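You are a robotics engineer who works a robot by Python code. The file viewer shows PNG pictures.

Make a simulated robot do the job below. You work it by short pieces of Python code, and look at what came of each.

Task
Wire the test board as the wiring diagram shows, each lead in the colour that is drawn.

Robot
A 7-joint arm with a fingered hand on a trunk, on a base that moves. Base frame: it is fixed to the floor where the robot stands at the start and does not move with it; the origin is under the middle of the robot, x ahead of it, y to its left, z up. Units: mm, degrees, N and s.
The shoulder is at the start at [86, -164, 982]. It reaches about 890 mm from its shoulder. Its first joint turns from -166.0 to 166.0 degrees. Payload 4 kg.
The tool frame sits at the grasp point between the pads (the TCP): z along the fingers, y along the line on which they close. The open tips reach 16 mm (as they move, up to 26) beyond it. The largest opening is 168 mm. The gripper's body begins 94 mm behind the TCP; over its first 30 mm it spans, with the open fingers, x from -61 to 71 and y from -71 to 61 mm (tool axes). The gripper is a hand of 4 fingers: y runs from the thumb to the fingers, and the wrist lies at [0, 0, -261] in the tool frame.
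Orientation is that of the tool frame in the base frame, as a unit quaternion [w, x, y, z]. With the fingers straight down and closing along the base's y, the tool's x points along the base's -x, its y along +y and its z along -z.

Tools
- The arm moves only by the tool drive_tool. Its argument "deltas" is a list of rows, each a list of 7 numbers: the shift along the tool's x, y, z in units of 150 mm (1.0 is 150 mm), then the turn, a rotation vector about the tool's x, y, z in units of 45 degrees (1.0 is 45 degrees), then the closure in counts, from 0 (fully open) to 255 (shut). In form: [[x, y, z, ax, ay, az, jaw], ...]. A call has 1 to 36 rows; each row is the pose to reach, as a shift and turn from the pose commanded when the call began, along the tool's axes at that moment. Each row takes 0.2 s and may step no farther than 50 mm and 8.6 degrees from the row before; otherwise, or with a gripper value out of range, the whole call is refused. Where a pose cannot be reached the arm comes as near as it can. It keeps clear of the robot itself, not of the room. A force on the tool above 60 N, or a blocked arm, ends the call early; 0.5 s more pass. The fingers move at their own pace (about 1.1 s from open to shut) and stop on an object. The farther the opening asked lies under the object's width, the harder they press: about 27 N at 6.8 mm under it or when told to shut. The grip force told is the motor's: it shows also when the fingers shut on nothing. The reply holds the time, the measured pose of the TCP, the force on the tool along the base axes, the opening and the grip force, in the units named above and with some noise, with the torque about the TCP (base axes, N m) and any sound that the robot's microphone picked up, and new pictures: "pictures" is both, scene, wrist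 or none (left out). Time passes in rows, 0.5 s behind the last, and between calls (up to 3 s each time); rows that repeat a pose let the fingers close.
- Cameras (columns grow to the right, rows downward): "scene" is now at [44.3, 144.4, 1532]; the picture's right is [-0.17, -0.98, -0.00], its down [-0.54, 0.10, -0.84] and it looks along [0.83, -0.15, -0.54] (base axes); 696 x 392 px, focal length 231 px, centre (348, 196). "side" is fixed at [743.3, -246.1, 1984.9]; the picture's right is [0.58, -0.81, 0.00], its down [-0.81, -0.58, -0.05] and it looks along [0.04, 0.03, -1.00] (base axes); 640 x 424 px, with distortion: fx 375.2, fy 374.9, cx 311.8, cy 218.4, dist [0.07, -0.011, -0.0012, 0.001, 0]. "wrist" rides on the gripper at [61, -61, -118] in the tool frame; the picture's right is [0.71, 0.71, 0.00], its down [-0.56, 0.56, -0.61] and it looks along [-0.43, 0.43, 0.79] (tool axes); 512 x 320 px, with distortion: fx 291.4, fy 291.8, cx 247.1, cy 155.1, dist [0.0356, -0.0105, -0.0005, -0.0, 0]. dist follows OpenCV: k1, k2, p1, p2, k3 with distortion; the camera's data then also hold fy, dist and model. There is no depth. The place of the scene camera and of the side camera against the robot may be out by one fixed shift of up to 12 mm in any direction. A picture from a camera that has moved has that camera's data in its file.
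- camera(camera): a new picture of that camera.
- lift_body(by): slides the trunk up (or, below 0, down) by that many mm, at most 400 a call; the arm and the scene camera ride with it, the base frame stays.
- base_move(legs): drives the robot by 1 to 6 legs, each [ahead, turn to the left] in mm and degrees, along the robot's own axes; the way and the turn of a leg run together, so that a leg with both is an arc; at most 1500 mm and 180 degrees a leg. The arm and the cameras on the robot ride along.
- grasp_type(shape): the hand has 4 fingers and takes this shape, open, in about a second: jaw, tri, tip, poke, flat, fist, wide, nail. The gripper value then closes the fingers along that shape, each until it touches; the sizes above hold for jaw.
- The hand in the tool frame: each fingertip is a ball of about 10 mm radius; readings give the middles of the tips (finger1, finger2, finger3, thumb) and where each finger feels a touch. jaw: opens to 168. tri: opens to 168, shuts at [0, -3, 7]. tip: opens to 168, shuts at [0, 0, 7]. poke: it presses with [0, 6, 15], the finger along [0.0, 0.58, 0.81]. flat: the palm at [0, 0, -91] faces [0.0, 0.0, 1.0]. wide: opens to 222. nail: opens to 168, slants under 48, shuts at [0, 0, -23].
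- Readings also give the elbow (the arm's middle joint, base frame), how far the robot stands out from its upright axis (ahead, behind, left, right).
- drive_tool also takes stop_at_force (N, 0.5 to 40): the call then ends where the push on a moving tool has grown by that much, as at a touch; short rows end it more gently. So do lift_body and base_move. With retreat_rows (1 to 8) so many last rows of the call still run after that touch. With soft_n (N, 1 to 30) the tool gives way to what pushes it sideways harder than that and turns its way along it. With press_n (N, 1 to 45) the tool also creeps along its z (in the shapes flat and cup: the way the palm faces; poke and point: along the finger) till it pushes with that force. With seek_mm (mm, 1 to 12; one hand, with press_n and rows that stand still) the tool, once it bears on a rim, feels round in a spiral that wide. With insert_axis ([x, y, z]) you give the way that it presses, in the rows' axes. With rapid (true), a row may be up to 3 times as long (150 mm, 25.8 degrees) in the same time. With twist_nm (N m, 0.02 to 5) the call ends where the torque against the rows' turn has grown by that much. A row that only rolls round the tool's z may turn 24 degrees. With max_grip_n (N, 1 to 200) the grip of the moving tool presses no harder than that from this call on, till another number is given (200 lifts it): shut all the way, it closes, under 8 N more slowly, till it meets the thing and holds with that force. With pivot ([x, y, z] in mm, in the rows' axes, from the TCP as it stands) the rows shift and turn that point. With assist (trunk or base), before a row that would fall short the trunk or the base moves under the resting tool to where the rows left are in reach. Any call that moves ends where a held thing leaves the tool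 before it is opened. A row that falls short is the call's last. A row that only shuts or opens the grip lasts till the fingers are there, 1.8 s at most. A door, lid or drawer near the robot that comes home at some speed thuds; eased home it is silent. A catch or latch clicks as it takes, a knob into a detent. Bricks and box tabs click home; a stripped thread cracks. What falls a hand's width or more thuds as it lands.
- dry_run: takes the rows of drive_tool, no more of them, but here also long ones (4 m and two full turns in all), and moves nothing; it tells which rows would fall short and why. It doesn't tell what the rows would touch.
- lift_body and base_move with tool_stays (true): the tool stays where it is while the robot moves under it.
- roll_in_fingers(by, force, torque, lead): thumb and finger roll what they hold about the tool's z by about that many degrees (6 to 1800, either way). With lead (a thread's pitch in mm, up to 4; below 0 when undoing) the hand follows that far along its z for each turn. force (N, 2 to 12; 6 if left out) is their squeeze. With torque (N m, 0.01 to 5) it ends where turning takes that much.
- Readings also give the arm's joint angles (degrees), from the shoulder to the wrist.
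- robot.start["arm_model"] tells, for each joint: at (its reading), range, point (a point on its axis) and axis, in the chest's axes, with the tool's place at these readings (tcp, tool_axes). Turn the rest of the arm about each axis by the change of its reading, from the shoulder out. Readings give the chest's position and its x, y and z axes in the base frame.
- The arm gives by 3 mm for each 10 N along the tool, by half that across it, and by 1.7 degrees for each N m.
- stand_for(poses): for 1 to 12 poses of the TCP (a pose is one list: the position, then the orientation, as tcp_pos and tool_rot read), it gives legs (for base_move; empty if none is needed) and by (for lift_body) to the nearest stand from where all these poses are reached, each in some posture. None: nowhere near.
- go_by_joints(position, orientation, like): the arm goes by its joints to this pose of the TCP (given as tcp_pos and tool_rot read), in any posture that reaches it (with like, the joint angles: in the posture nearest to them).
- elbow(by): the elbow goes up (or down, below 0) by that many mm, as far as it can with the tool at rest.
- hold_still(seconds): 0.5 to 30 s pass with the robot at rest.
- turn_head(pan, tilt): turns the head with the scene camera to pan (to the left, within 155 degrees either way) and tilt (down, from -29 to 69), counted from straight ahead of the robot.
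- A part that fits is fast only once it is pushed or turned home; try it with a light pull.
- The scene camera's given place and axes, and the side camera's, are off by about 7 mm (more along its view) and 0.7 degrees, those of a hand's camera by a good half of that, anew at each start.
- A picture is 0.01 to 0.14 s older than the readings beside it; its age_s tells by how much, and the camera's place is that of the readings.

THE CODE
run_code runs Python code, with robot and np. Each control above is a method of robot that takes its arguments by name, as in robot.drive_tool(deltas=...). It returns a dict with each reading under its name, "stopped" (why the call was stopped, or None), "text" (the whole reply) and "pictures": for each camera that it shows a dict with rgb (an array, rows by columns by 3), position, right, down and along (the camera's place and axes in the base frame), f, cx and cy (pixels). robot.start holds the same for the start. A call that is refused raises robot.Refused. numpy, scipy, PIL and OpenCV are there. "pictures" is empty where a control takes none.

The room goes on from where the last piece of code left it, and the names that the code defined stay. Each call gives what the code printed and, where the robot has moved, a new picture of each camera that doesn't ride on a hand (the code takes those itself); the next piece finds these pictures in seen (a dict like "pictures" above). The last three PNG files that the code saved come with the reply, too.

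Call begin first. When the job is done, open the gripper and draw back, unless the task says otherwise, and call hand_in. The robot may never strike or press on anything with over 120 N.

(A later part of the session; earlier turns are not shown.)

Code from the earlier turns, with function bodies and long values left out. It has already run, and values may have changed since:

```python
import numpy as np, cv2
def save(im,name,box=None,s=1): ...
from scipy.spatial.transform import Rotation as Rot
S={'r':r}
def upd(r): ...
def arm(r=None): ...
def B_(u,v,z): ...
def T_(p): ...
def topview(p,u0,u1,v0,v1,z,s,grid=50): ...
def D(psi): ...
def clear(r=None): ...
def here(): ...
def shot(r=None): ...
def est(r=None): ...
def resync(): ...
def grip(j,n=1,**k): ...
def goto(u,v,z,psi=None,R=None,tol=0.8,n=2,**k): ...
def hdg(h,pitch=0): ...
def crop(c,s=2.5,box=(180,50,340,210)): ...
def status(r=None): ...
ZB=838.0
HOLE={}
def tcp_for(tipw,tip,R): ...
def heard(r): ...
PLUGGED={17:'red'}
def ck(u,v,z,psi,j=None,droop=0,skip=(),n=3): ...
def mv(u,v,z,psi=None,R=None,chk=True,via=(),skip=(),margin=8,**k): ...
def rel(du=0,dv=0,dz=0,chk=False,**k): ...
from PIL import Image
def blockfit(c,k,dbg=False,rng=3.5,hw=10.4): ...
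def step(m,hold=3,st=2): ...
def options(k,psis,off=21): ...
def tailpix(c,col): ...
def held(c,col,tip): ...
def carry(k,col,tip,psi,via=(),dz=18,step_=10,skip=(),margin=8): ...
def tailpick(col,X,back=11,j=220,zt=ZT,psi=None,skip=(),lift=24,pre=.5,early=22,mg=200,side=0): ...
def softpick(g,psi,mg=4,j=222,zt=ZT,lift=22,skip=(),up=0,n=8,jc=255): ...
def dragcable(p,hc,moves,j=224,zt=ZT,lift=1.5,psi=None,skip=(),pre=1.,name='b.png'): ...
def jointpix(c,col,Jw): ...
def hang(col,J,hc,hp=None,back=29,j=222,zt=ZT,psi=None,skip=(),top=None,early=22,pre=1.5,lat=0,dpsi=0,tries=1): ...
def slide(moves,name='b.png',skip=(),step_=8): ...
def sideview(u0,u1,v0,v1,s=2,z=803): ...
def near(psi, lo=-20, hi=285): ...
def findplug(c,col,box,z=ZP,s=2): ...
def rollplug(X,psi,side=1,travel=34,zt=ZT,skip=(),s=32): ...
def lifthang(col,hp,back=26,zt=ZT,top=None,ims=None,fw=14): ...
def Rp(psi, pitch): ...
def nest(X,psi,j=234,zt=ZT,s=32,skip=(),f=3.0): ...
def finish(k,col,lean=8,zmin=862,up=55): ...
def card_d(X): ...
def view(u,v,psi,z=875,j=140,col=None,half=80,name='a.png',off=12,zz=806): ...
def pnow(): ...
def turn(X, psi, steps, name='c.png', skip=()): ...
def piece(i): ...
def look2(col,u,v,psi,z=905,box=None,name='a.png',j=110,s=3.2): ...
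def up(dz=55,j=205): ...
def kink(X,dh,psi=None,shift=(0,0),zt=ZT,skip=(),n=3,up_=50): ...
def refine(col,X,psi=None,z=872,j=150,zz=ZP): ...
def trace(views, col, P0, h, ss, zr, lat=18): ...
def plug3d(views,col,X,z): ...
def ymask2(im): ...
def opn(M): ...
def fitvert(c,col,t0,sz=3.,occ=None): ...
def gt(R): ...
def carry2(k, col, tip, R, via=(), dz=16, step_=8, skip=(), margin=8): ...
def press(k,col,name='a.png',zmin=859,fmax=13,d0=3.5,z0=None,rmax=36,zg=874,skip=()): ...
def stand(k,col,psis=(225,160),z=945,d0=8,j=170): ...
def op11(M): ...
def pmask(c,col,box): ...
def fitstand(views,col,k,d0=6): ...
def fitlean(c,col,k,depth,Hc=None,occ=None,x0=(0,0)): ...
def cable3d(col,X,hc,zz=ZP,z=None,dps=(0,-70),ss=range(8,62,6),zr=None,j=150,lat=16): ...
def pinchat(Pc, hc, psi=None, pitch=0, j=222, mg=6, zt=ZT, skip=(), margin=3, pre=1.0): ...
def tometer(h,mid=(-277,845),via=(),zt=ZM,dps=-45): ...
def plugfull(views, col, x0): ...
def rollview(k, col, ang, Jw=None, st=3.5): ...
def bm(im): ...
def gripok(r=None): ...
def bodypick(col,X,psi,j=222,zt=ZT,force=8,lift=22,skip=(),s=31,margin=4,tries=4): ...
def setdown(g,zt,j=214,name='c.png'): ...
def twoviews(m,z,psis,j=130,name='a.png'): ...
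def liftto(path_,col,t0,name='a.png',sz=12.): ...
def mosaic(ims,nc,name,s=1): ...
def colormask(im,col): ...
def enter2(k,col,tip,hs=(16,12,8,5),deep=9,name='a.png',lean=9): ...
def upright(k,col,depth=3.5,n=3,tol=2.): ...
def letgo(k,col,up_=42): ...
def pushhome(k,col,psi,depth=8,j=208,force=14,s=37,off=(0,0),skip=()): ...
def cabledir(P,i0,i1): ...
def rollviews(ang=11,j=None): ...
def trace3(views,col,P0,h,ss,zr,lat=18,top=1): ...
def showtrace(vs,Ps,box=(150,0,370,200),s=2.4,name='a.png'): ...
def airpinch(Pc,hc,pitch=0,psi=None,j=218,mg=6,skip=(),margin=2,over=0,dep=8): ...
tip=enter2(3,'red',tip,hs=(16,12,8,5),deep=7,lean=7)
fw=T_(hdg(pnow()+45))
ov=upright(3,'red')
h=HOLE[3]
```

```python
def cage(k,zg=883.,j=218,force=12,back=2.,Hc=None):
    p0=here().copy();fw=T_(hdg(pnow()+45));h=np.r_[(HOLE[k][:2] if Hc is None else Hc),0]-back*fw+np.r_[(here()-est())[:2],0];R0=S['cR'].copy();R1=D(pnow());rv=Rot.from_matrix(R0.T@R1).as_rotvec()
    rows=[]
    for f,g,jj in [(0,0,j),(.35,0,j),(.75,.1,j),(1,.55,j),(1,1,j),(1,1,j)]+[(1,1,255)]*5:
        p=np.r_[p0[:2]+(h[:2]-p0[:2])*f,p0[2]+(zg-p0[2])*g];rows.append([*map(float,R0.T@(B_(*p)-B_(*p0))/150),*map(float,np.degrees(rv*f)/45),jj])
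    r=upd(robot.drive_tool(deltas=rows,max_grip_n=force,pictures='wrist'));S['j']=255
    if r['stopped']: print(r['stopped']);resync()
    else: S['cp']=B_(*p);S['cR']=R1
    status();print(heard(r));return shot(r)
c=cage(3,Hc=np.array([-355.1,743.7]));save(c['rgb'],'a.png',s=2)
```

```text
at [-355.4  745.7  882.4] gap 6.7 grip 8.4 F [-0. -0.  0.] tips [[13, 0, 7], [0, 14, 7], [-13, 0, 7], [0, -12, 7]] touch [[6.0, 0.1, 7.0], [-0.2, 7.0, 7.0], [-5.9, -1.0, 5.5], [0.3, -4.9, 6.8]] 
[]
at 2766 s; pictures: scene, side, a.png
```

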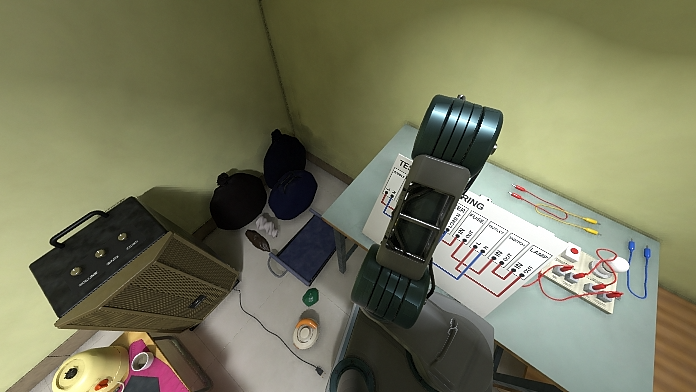

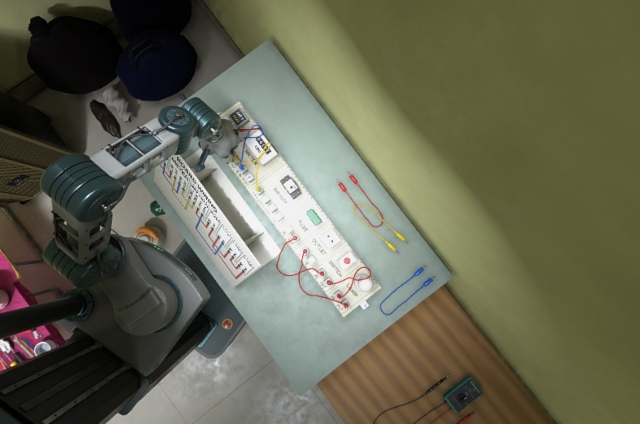

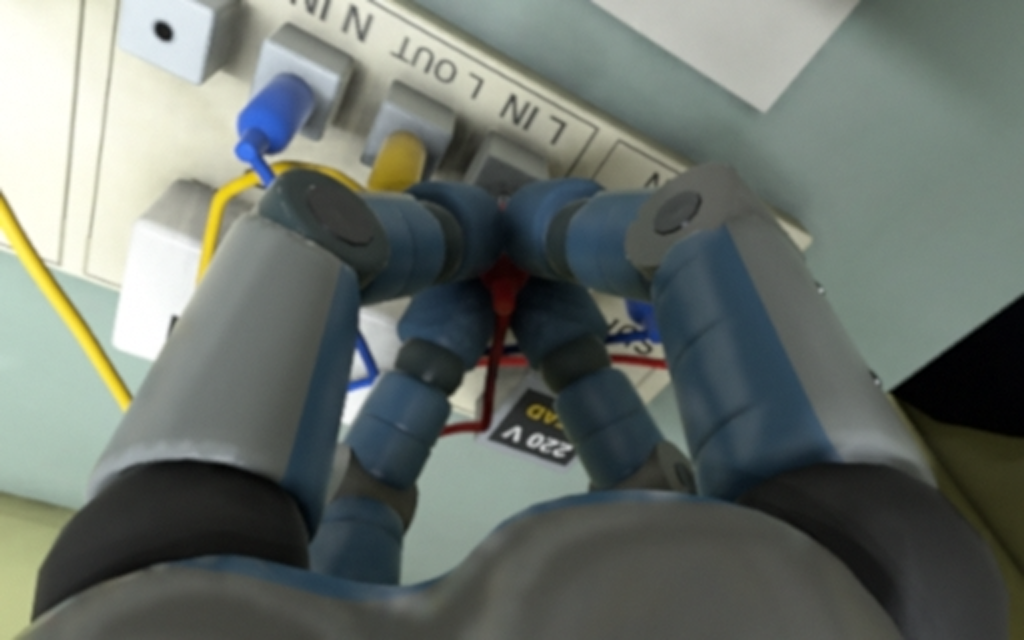

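```python
def pushdown(k,col,j=208):
    snap=False;log=[];ims=[crop(shot(),2.5,(170,40,330,200))];wig=0
    for i in range(18):
        r=rel(dz=-2,hold=3,step=2);F=T_(r['mean force']);hd=heard(r);log.append('z%.0f F%.0f,%.0f,%.1f%s'%(est()[2],*F,' SNAP' if hd else ''))
        snap=snap or any('snap' in x for x in hd)
        if (snap and F[2]>13) or F[2]>20 or est()[2]<ZB+19: break
        if not snap and F[2]>11 and wig<2:
            wig+=1
            for m in ([1.2,0],[-1.2,1.2],[-1.2,-1.2],[1.2,-1.2],[0,1.2]):
                r=rel(*m,hold=0,step=2);snap=snap or any('snap' in x for x in heard(r))
            log.append('wiggle z%.0f F%.0f%s'%(est()[2],T_(r['force'])[2],' SNAP' if snap else ''))
    print(' | '.join(log));ims.append(crop(shot(),2.5,(170,40,330,200)));mosaic(ims,2,'c.png')
    for i in range(5):
        if F[2]<3: break
        r=rel(dz=min(6,F[2]*.35),step=2,hold=2);F=T_(r['mean force'])
    if not snap: status();return False
    r=grip(j,3,max_grip_n=200);r=rel(dz=60,step=5,hold=1,stop_at_force=3);resync();PLUGGED[k]=col;print('up at',est(),r['stopped'])
    return snap
grip(255,2,max_grip_n=14)
z=here()[2]
for ps in (270,290,308):
    r=mv(-355.1,743.9,z,ps,step=2,ang=5,hold=1,chk=False);print(ps,est(),T_(r['force']),r.get('touch'))
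r=goto(-355.1,743.7,est()[2],chk=False,hold=1,tol=.5,pictures='wrist');status();save(shot()['rgb'],'a.png',s=2)
```

```text
270 [-355.2  744.4  881.2] [-0.3  0.7 -1. ] [[6.4, -0.3, 7.2], [0.2, 7.2, 7.0], [-6.1, 0.6, 6.2], [0.0, -5.2, 7.0]]
290 [-355.2  743.   882.7] [-0.1  0.2 -0.3] [[5.6, -0.3, 6.6], [-0.5, 6.7, 6.6], [-5.8, -0.5, 6.1], [0.3, -4.8, 6.5]]
308 [-356.3  744.   883. ] [ 0.6 -0.2 -0.3] [[6.1, -0.8, 6.5], [-0.1, 6.4, 6.5], [-5.7, -0.4, 5.9], [-0.1, -5.2, 6.7]]
at [-354.8  744.2  884.3] gap 7.1 grip 9.6 F [ 0.5  0.6 -0.1] tips [[13, 0, 7], [0, 14, 7], [-13, 0, 7], [0, -12, 7]] touch [[5.3, 0.5, 7.0], [0.4, 7.1, 7.6], [-6.3, 1.0, 5.7], [-0.1, -5.0, 6.9]]
at 2772 s; pictures: scene, side, a.png
```

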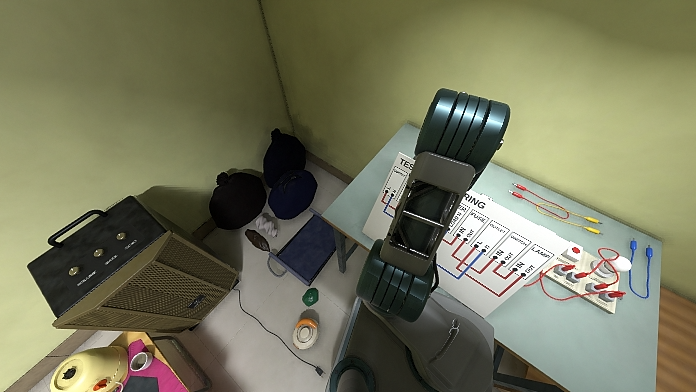

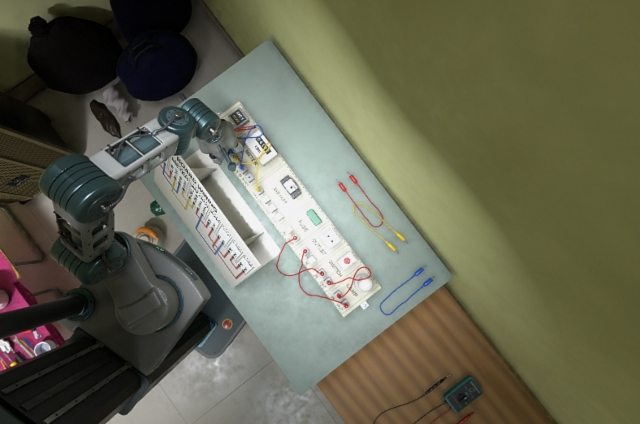

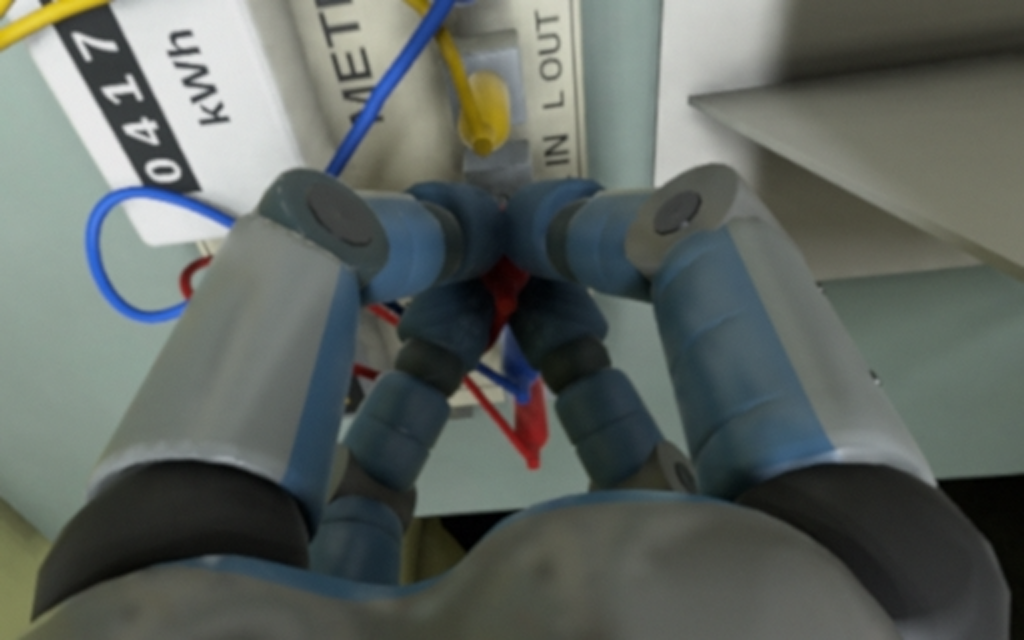

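```python
ok=pushdown(3,'red',j=210);print(ok)
```

```text
z882 F-0,0,0.5 | z880 F-1,-0,1.8 | z879 F-1,0,3.5 | z877 F-1,-0,2.7 | z875 F-1,0,4.3 | z873 F-1,-0,6.9 | z873 F-1,-0,8.3 | z872 F0,-1,10.3 | z870 F-1,0,8.2 SNAP | z868 F0,1,9.4 | z868 F1,0,14.6
up at [-355.1  742.9  927.4] None
True
at 2788 s; pictures: scene, side, c.png
```

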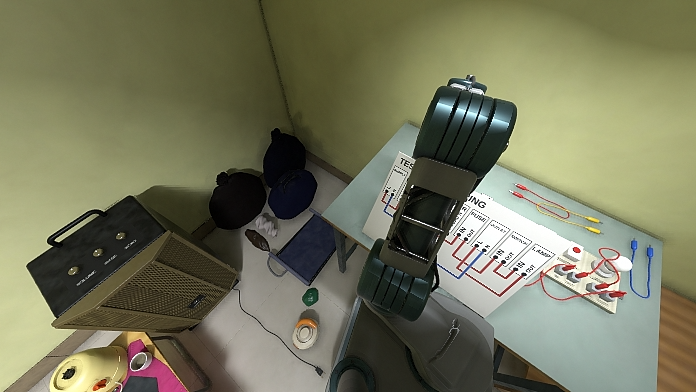

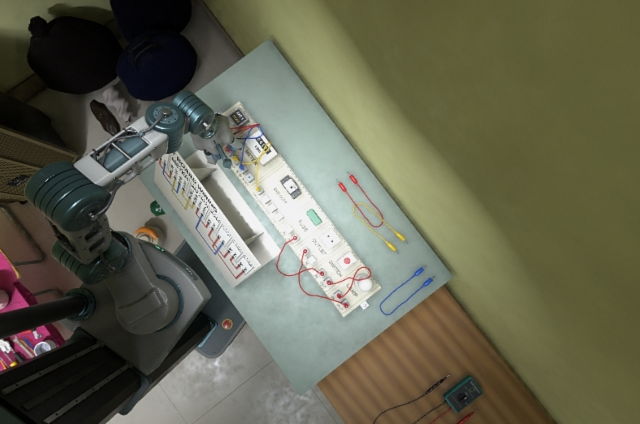

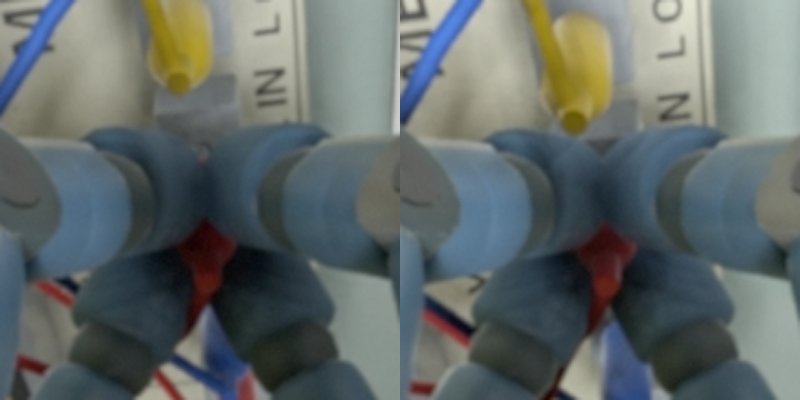

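```python
r=mv(-358,752,952,300,j=170,step=15,margin=4)
x=stand(3,'red',(272,335),z=952,d0=14);print(x,clear(),S['r']['joint angles'])
mosaic([c['rgb'] for c in S['vs']],2,'a.png',1.5)
```

```text
socket 3 lean at top u,v; depth; shift [-0.1  0.7 15.   0.5  0.2] 7.0
[-0.1  0.7 15.   0.5  0.2] {'j2': 132, 'up': 208, 'fore': 119, 'hand': 30} [-62.7, 65.2, 20.7, 99.3, 0.1, 60.1, -140.8]
at 2793 s; pictures: scene, side, b.png, a.png
```

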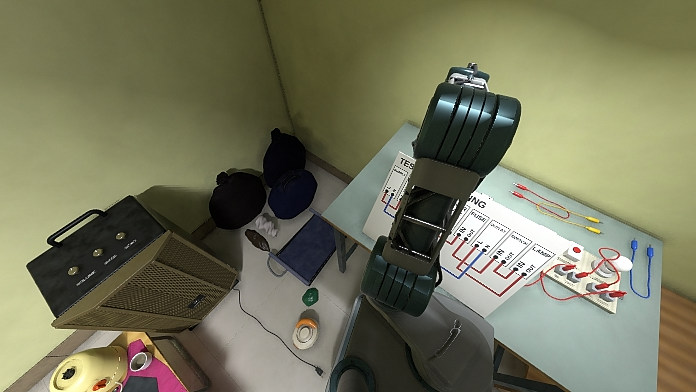

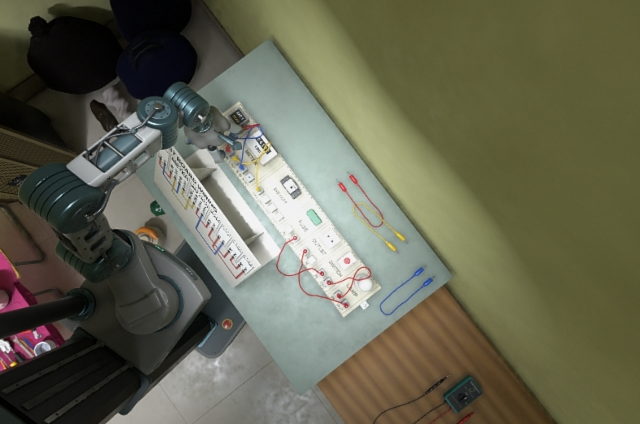

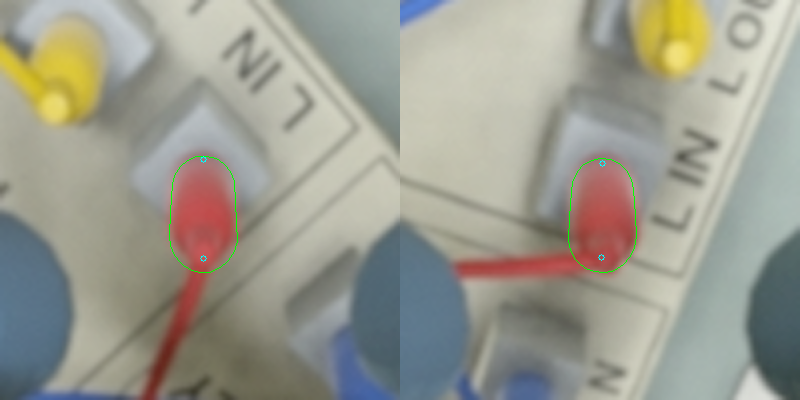

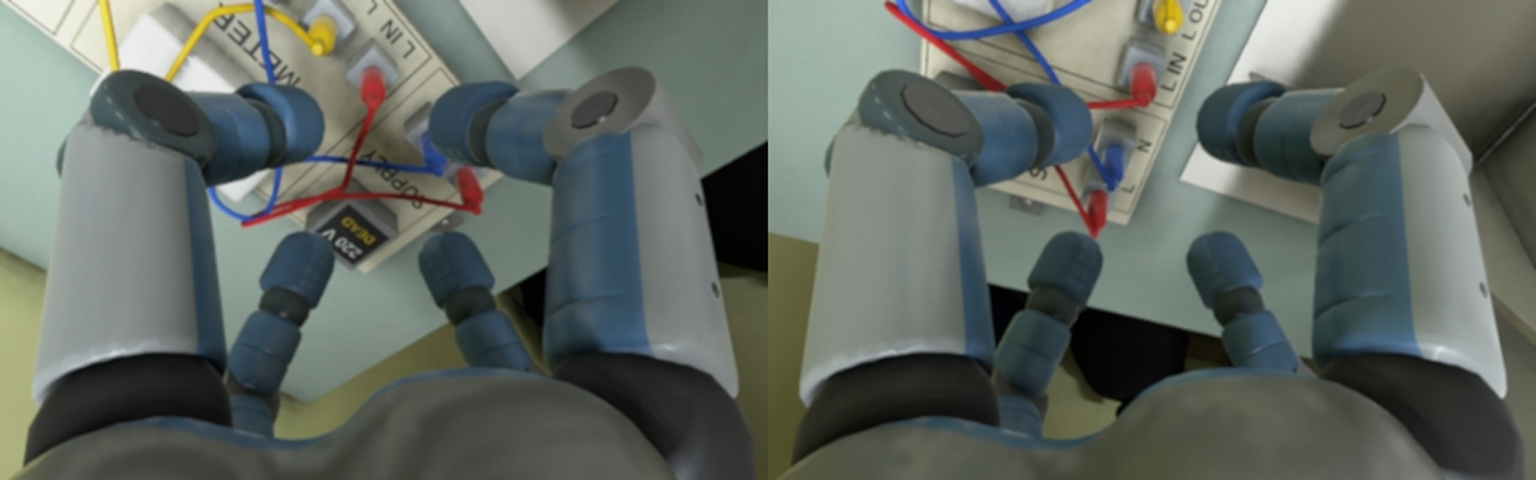

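```python
for w in [(-340,790,1000,300),(-260,850,1000,270),(-160,900,990,230),(-70,940,960,190)]:
    r=mv(*w,j=130,step=30,hold=0);print(est(),clear(),r['joint angles'],r['trunk travel left (down, up)'])
print(np.round(T_(arm()[0])))
```

```text
[-340.6  790.4 1000.1] {'j2': 120, 'up': 193, 'fore': 167, 'hand': 82} [-57.5, 63.9, 24.0, 84.7, -0.1, 71.5, -109.2] [-580.0, 10.0]
[-263.1  850.9 1000.6] {'j2': 94, 'up': 154, 'fore': 171, 'hand': 143} [-46.2, 61.9, 29.8, 75.8, -0.5, 75.0, -87.9] [-580.0, 10.0]
[-160.6  901.1  991.4] {'j2': 75, 'up': 120, 'fore': 157, 'hand': 191} [-36.7, 63.0, 38.5, 64.2, 0.0, 77.5, -59.2] [-580.0, 10.0]
[-69.9 939.4 961. ] {'j2': 53, 'up': 82, 'fore': 127, 'hand': 229} [-24.8, 58.6, 47.9, 53.8, -0.8, 78.6, -25.9] [-580.0, 10.0]
[[-103.  331.  936.]
 [-213.  455. 1016.]
 [-213.  455. 1096.]
 [-150.  664. 1245.]
 [ -89.  870. 1237.]
 [ -68.  940. 1222.]
 [ -69.  940. 1152.]
 [ -70.  939.  961.]]
at 2799 s; pictures: scene, side
```

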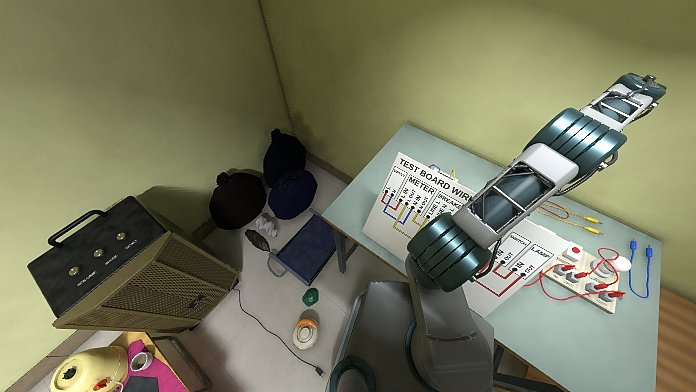

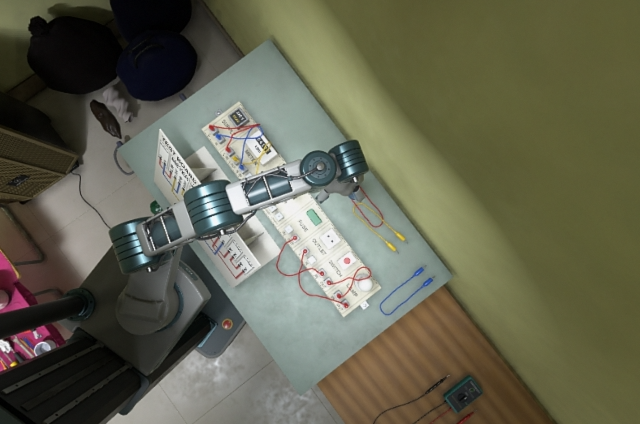

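```python
r=upd(robot.elbow(by=15));resync();print(clear(),r['joint angles'])
X=refine('red',[-58,964,180],135);print(clear(),S['r']['joint angles'])
r=mv(30,965,940,135,j=110,hold=2,step=25,pictures='wrist');c=shot(r)
Image.fromarray(topview(c,-110,250,880,1060,803,3.5,25)).save('a.png')
```

```text
{'j2': 51, 'up': 87, 'fore': 138, 'hand': 229} [-22.7, 56.0, 46.1, 57.8, -0.8, 76.3, -25.8]
plug [-60.1 961.9 180.2] q 0.95 from z 872
{'j2': 53, 'up': 54, 'fore': 94, 'hand': 254} [-22.3, 55.1, 60.4, 51.0, 0.4, 68.8, 29.0]
at 2803 s; pictures: scene, side, a.png
```

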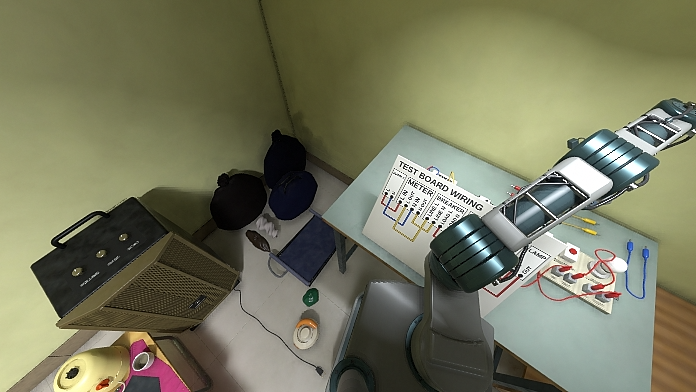

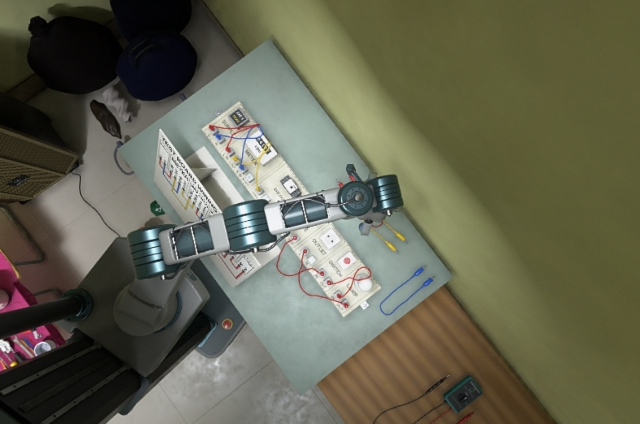

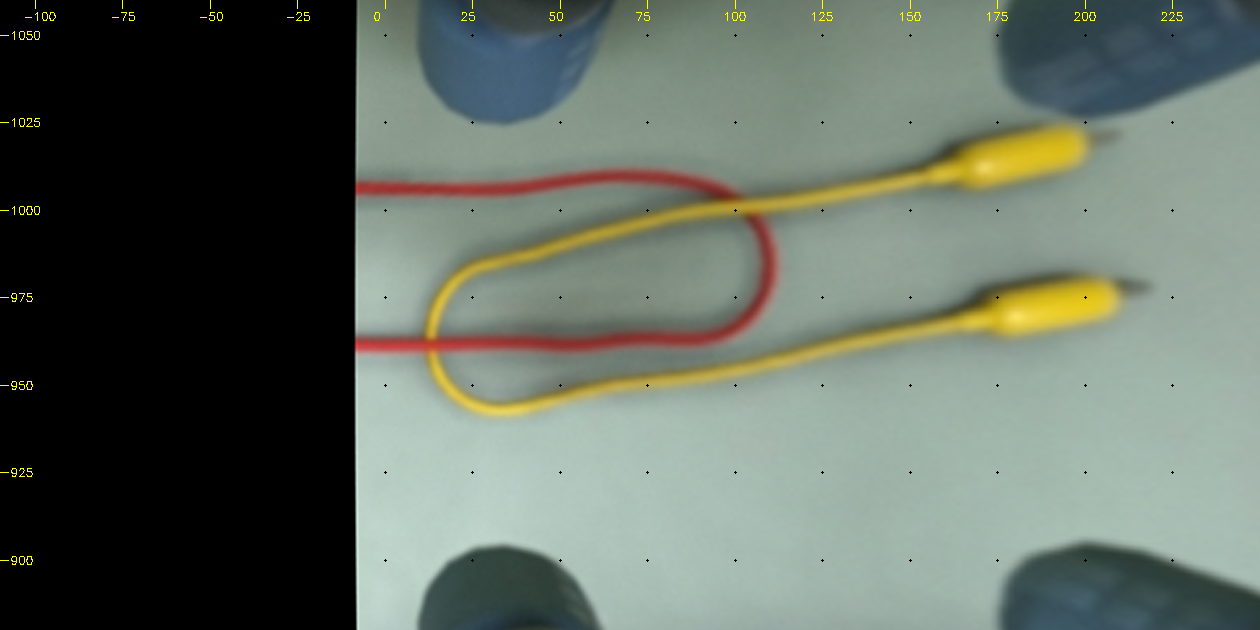

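```python
r=mv(-60,962,880,135,j=200,step=25)
c=bodypick('red',X,X[2]-45);print(clear())
ims=[]
for w in [(-55,945,858,142),(-35,895,874,163),(5,852,876,186),(46,826,874,206)]:
    r=mv(*w,step=7,ang=4,pictures='wrist',hold=1);ims.append(shot(r)['rgb']);print(est(),gripok(r),[x and x[2] for x in r['touch']],r['finger_gap'])
mosaic(ims,2,'a.png',1.2)
```

```text
shut z820.8 [[15, 0, 5], [0, 14, 4], [-15, 0, 6], [0, -14, 6]] 17.5 2.9
held: gap 17.3 [14.7, 12.9, 13.8, 11.9]
{'j2': 56, 'up': 49, 'fore': 86, 'hand': 250}
[-56.2 945.  856.5] True [14.2, 13.0, 13.8, 12.3] 17.3
[-37.3 894.8 873.1] True [13.7, 12.7, 13.9, 11.6] 17.3
[  4.5 852.3 875.3] True [14.0, 13.1, 14.5, 13.1] 17.3
[ 45.7 826.4 873. ] True [13.4, 12.4, 13.9, 13.4] 17.3
at 2824 s; pictures: scene, side, a.png
```

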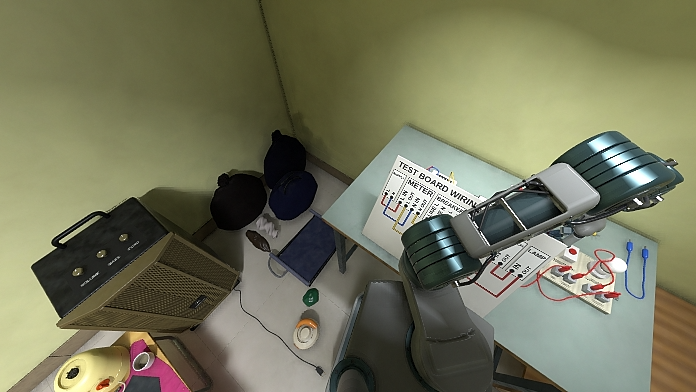

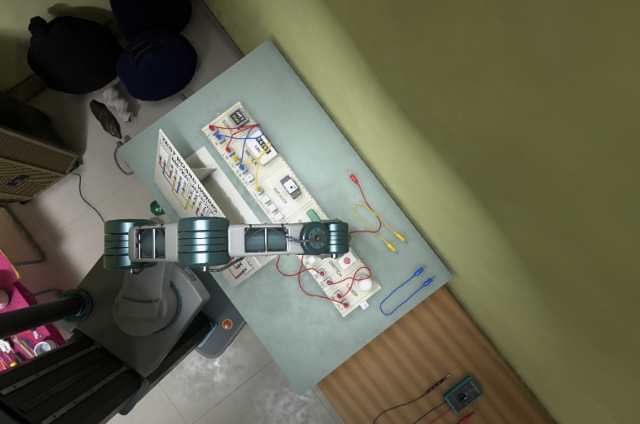

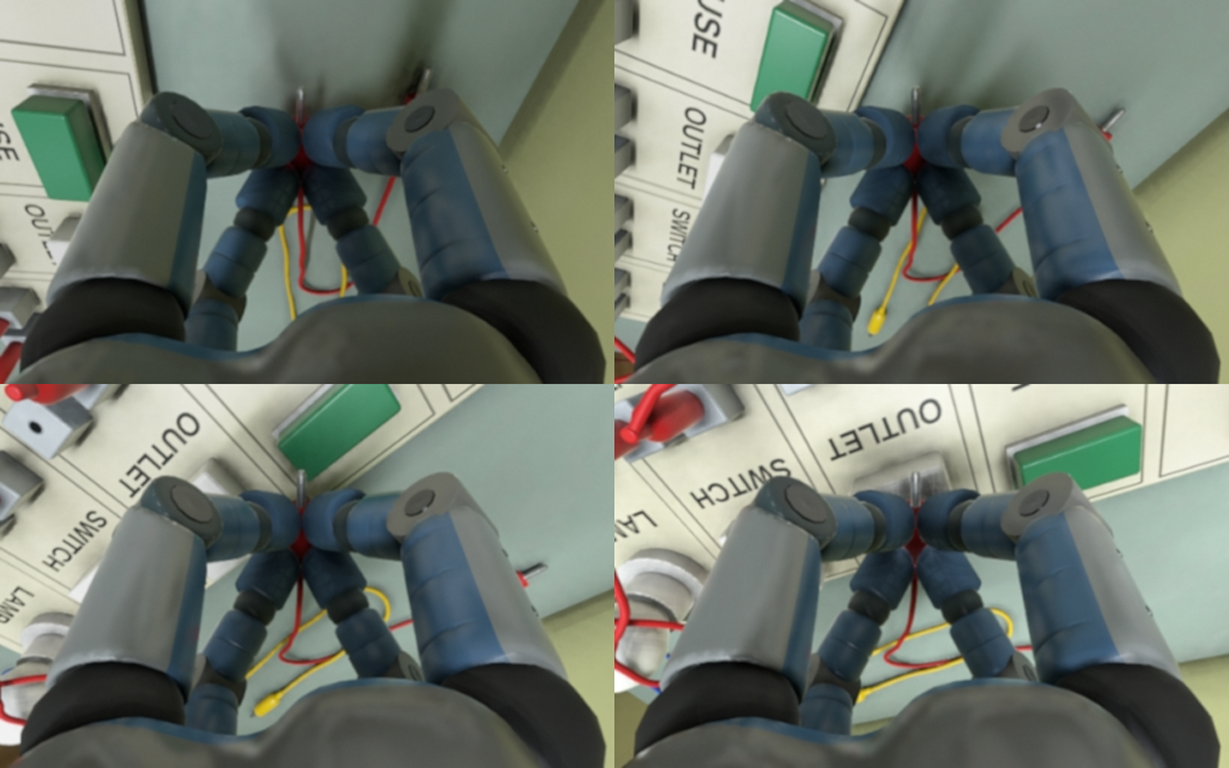

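```python
setdown((50,837),840.5)
vs=twoviews((57,868),925,(200,140,265),j=130)
x,J=plugfull(vs,'red',[50,838,847,251,0])
P=trace3(vs,'red',J[:2],251,range(6,70,6),(815,865),14);print(np.round(P,2))
showtrace(vs,[P,np.array([J])],(140,0,380,220),2.2)
Image.fromarray(sideview(-200,400,680,1080,2)).save('b.png')
```

```text
set down at [ 50.2 836.9 862.6] True
plug [ 46.4 835.8 845.2 249.2   2.1] joint [ 56.  861.  846.2] tip [ 35.8 807.8 844.1] 16.8
[[ 58.3 866.6 844.8   0.8]
 [ 60.8 872.1 843.7   0.7]
 [ 63.4 877.5 842.4   0.7]
 [ 66.2 882.9 841.1   0.7]
 [ 69.  888.3 839.5   0.7]
 [ 71.8 893.6 837.8   0.7]
 [ 74.6 899.  836.1   0.7]
 [ 77.5 904.4 834.5   0.7]
 [ 80.3 909.8 833.1   0.7]
 [ 83.2 915.1 831.9   0.7]
 [ 86.3 920.4 830.5   0.7]]
at 2839 s; pictures: scene, side, c.png, a.png, b.png
```

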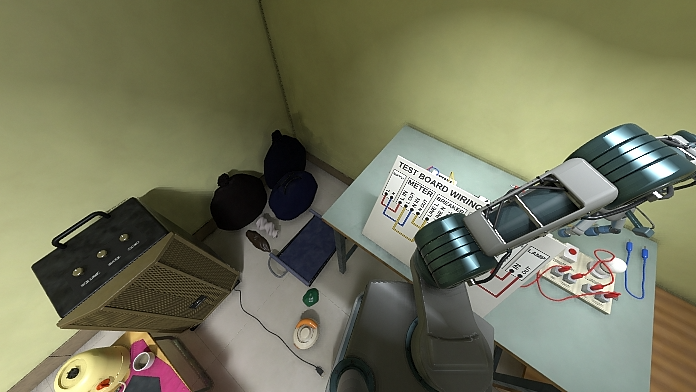

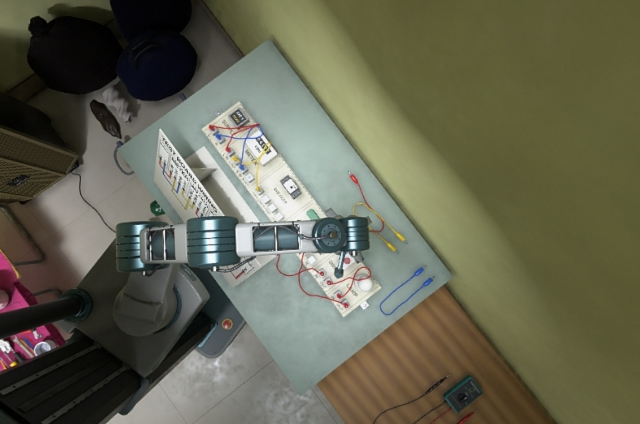

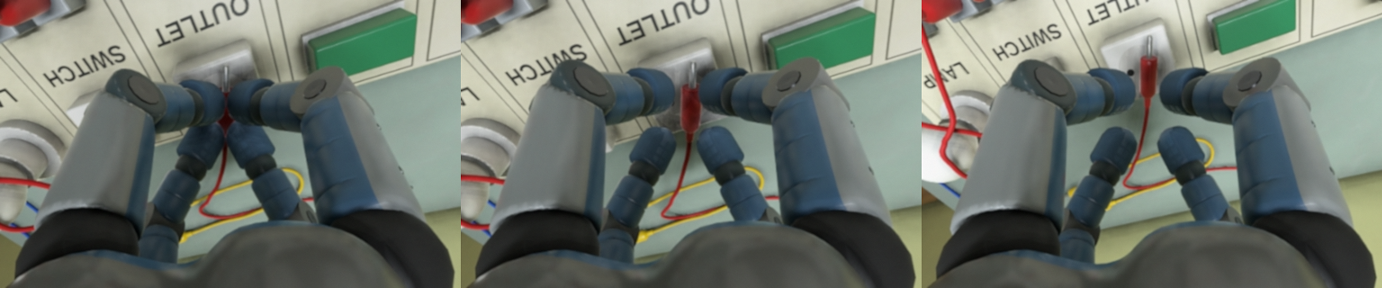

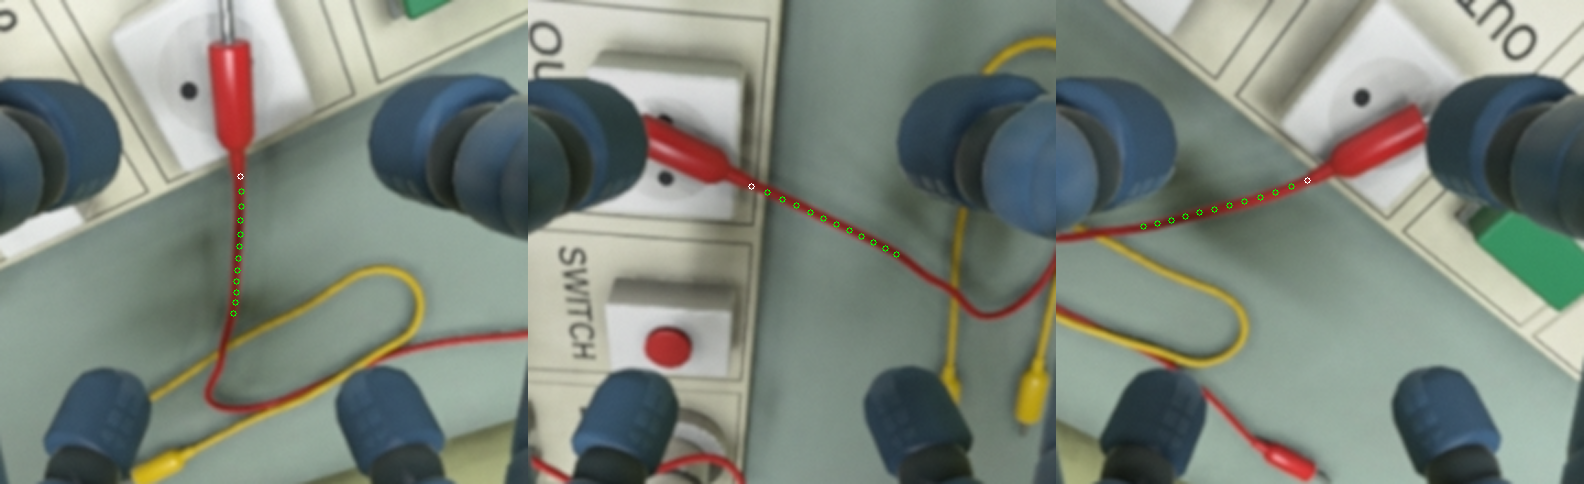

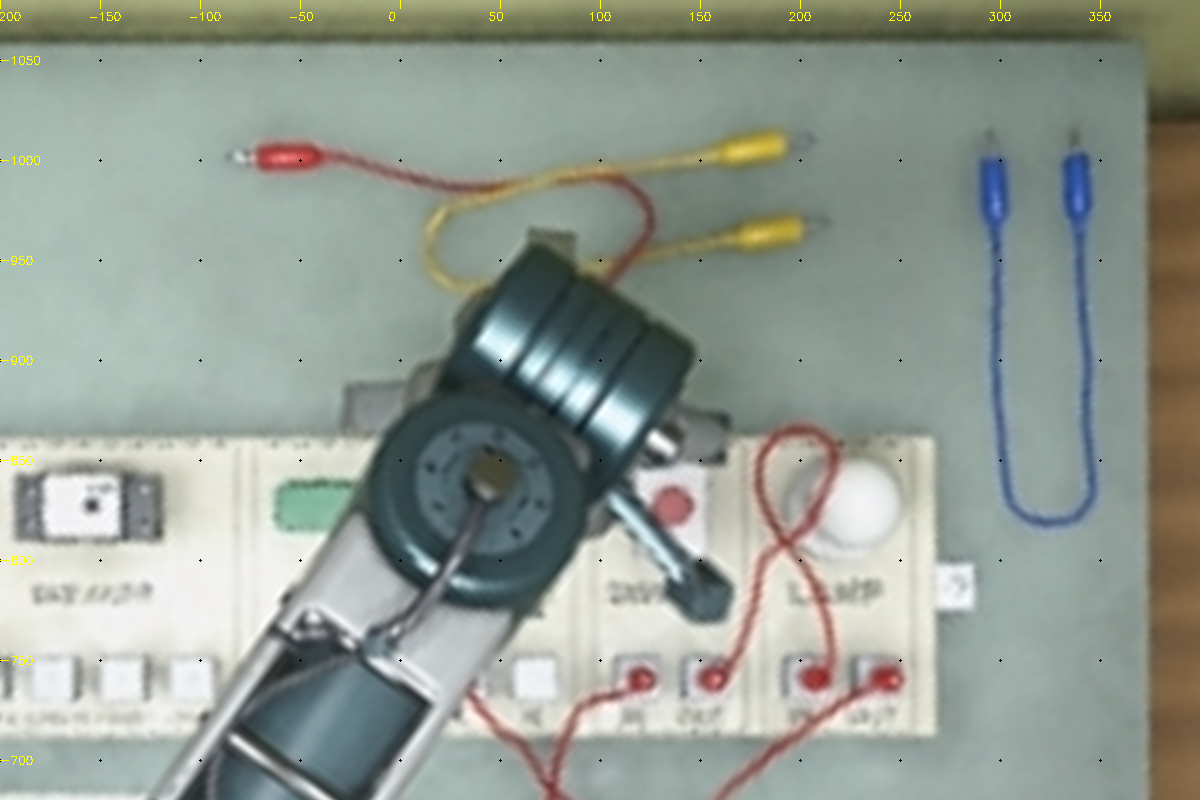

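```python
hc,pt=cabledir(P,1,5);print(hc,pt)
ps=airpinch([66.7,883.8,840.8],hc,-12,psi=198,j=220,margin=2);status()
tip=liftto([(62,875,875,198,-12),(52,860,905,198,-10),(40,850,935,198,-8)],'red',[17,-17,65],sz=4)
```

```text
242.9766854815021 -13.642780816327049
[ 67.5 885.3 848.6] [(-0.4, 'thumbtip', 'outlet'), (28.0, 'thumb', 'board')]
down at [ 67.4 886.5 847.2] False None
  -> [ 66.2 885.8 849.3]
at [ 66.4 885.8 849.2] gap 0.2 grip 5.6 F [ 0.1 -0.   0. ] tips [[12, 1, 9], [0, 11, 9], [-11, 0, 9], [0, -12, 8]] touch None 
tip [ 14.3 -15.3  66.9] world [ 28.3 821.9 871.7]
q [0.9 0.2] at [ 41.7 849.  935.3]
at 2858 s; pictures: scene, side, a.png
```

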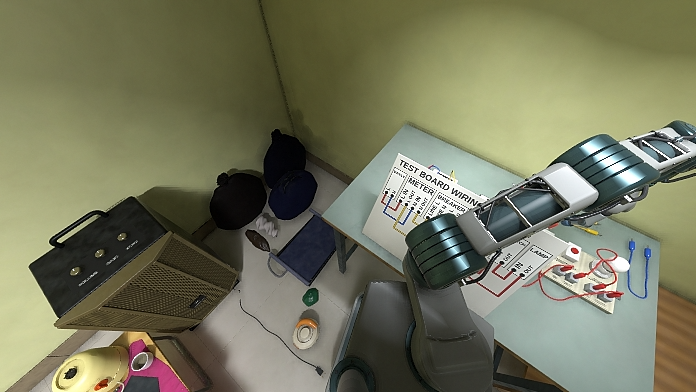

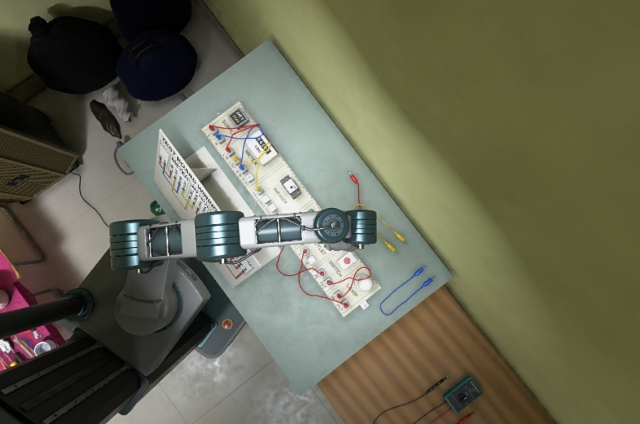

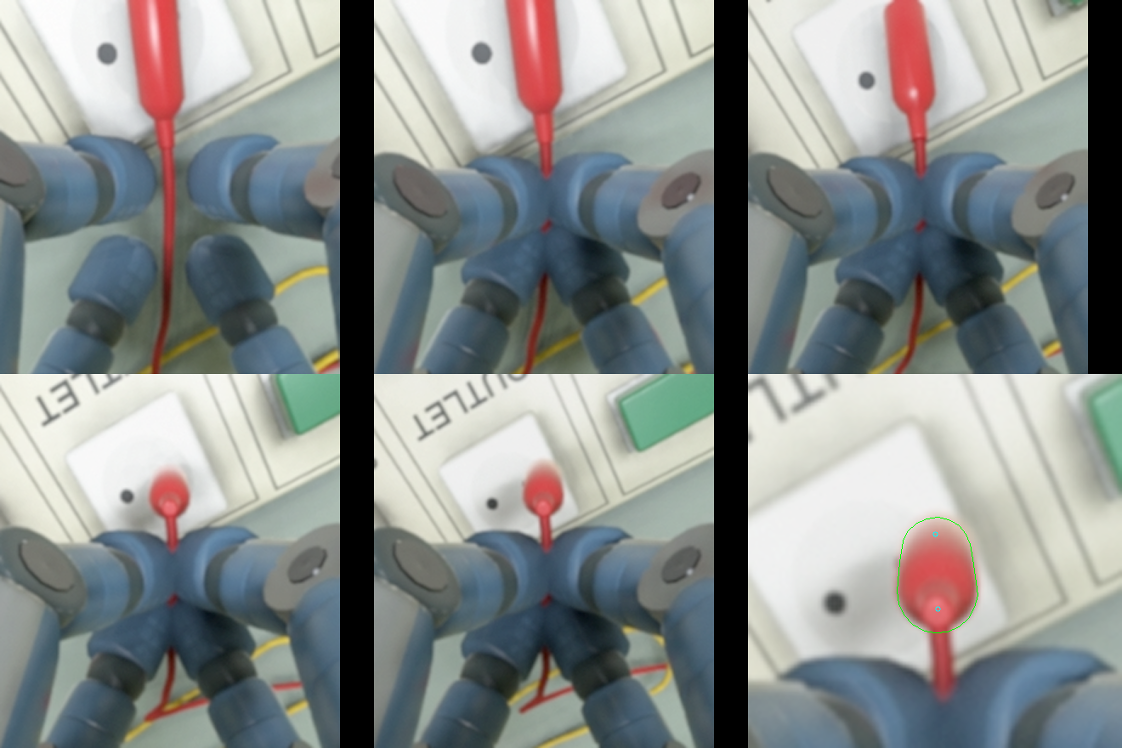

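```python
R=Rp(162,-6);Jt=tip-57*gt(S['cR']);t=tcp_for(HOLE[9]+[0,0,22],Jt+57*gt(R),R);print(t)
for z,j in ((898,218),(882,218),(866,232)): print(ck(*HOLE[9][:2],z,162,j))
ims=[]
for w in [(0,815,950,Rp(190,-8)),(-55,790,950,Rp(175,-7))]:
    r=mv(*w[:3],R=w[3],step=8,ang=4,hold=3,pictures='wrist',margin=4);c=shot(r);print(held(c,'red',Jt+57*gt(w[3])),clear());ims.append(sideview(-200,300,700,1080,1.5))
mosaic(ims,2,'a.png')
```

```text
[-108.9  759.8  924.4]
[(31.5, 'f1', 'plug7'), (36.7, 'f2', 'breaker'), (39.5, 'palm', 'card')]
[(23.9, 'f1', 'plug7'), (27.1, 'f3tip', 'blocks'), (28.5, 'f2', 'breaker')]
[(11.5, 'thumbtip', 'blocks'), (16.7, 'f1', 'plug7'), (22.1, 'f2', 'breaker')]
(np.True_, array([ 14.1, -15.2,  67. ]), (0.8792828917503357, 0.18166625499725342)) {'j2': 83, 'up': 119, 'fore': 126, 'hand': 117}
(np.True_, array([ 14.6, -15.9,  67.2]), (0.8627529740333557, 0.17747198045253754)) {'j2': 103, 'up': 152, 'fore': 130, 'hand': 90}
at 2863 s; pictures: scene, side, a.png
```

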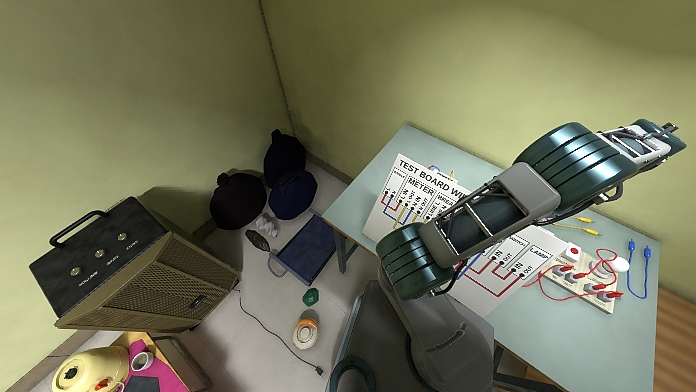

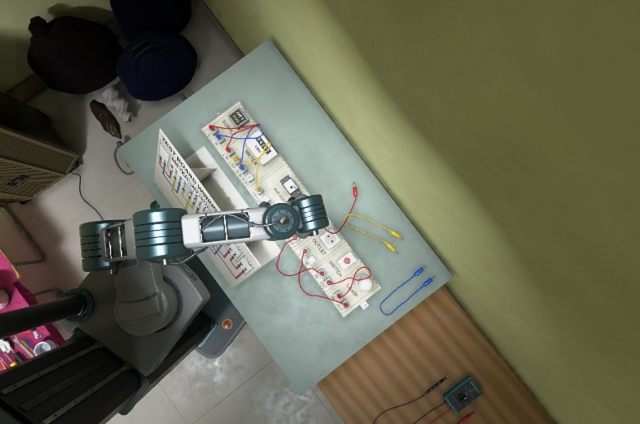

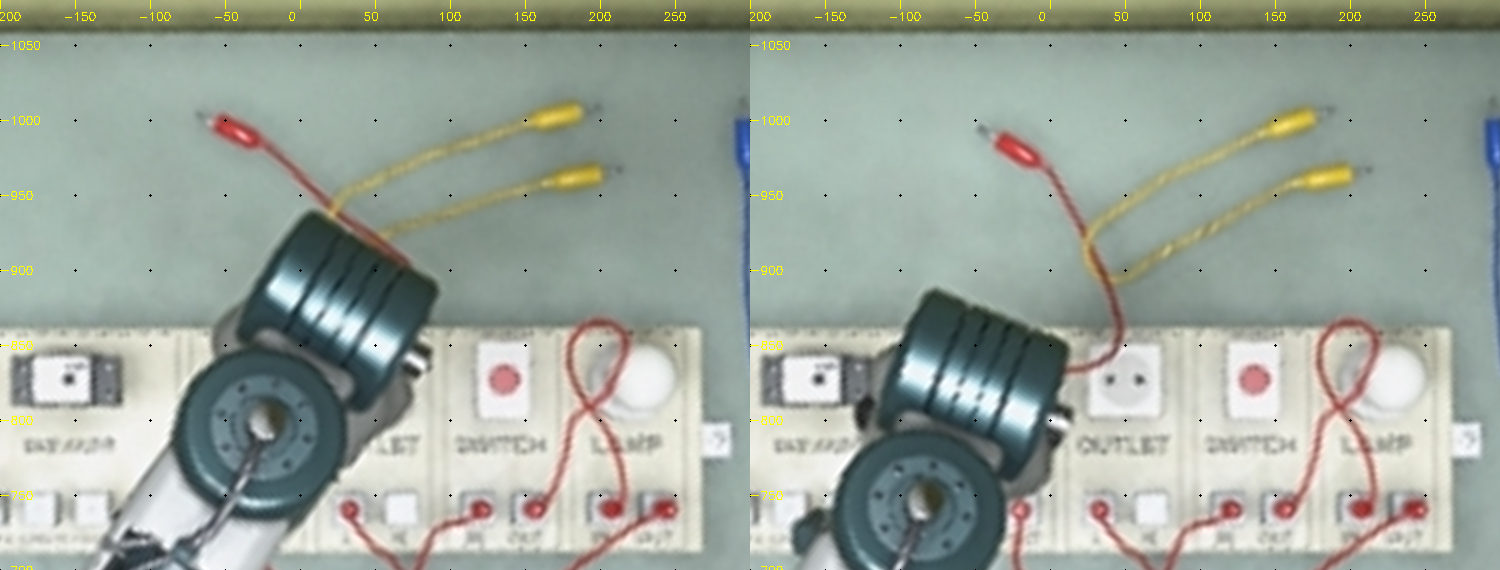

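```python
tip=held(shot(),'red',Jt+57*gt(S['cR']))[1]
tip=carry2(9,'red',tip,R,via=[(-95,768,945,Rp(166,-6))],margin=4,dz=22)
print(clear(),S['r']['joint angles']);save(S['c']['rgb'],'a.png',s=2);Image.fromarray(sideview(-250,300,700,1080,2)).save('b.png')
```

```text
via [-95 768 945] tip [ 15.6 -17.   67.4] [0.9 0.2]
  via [-109.  760.  924.] tip [ 15.7 -16.9  67.3] [0.9 0.2]
{'j2': 129, 'up': 185, 'fore': 106, 'hand': 54} [-60.1, 102.5, 33.7, 86.4, -8.3, 64.3, -0.1]
at 2868 s; pictures: scene, side, a.png, b.png
```

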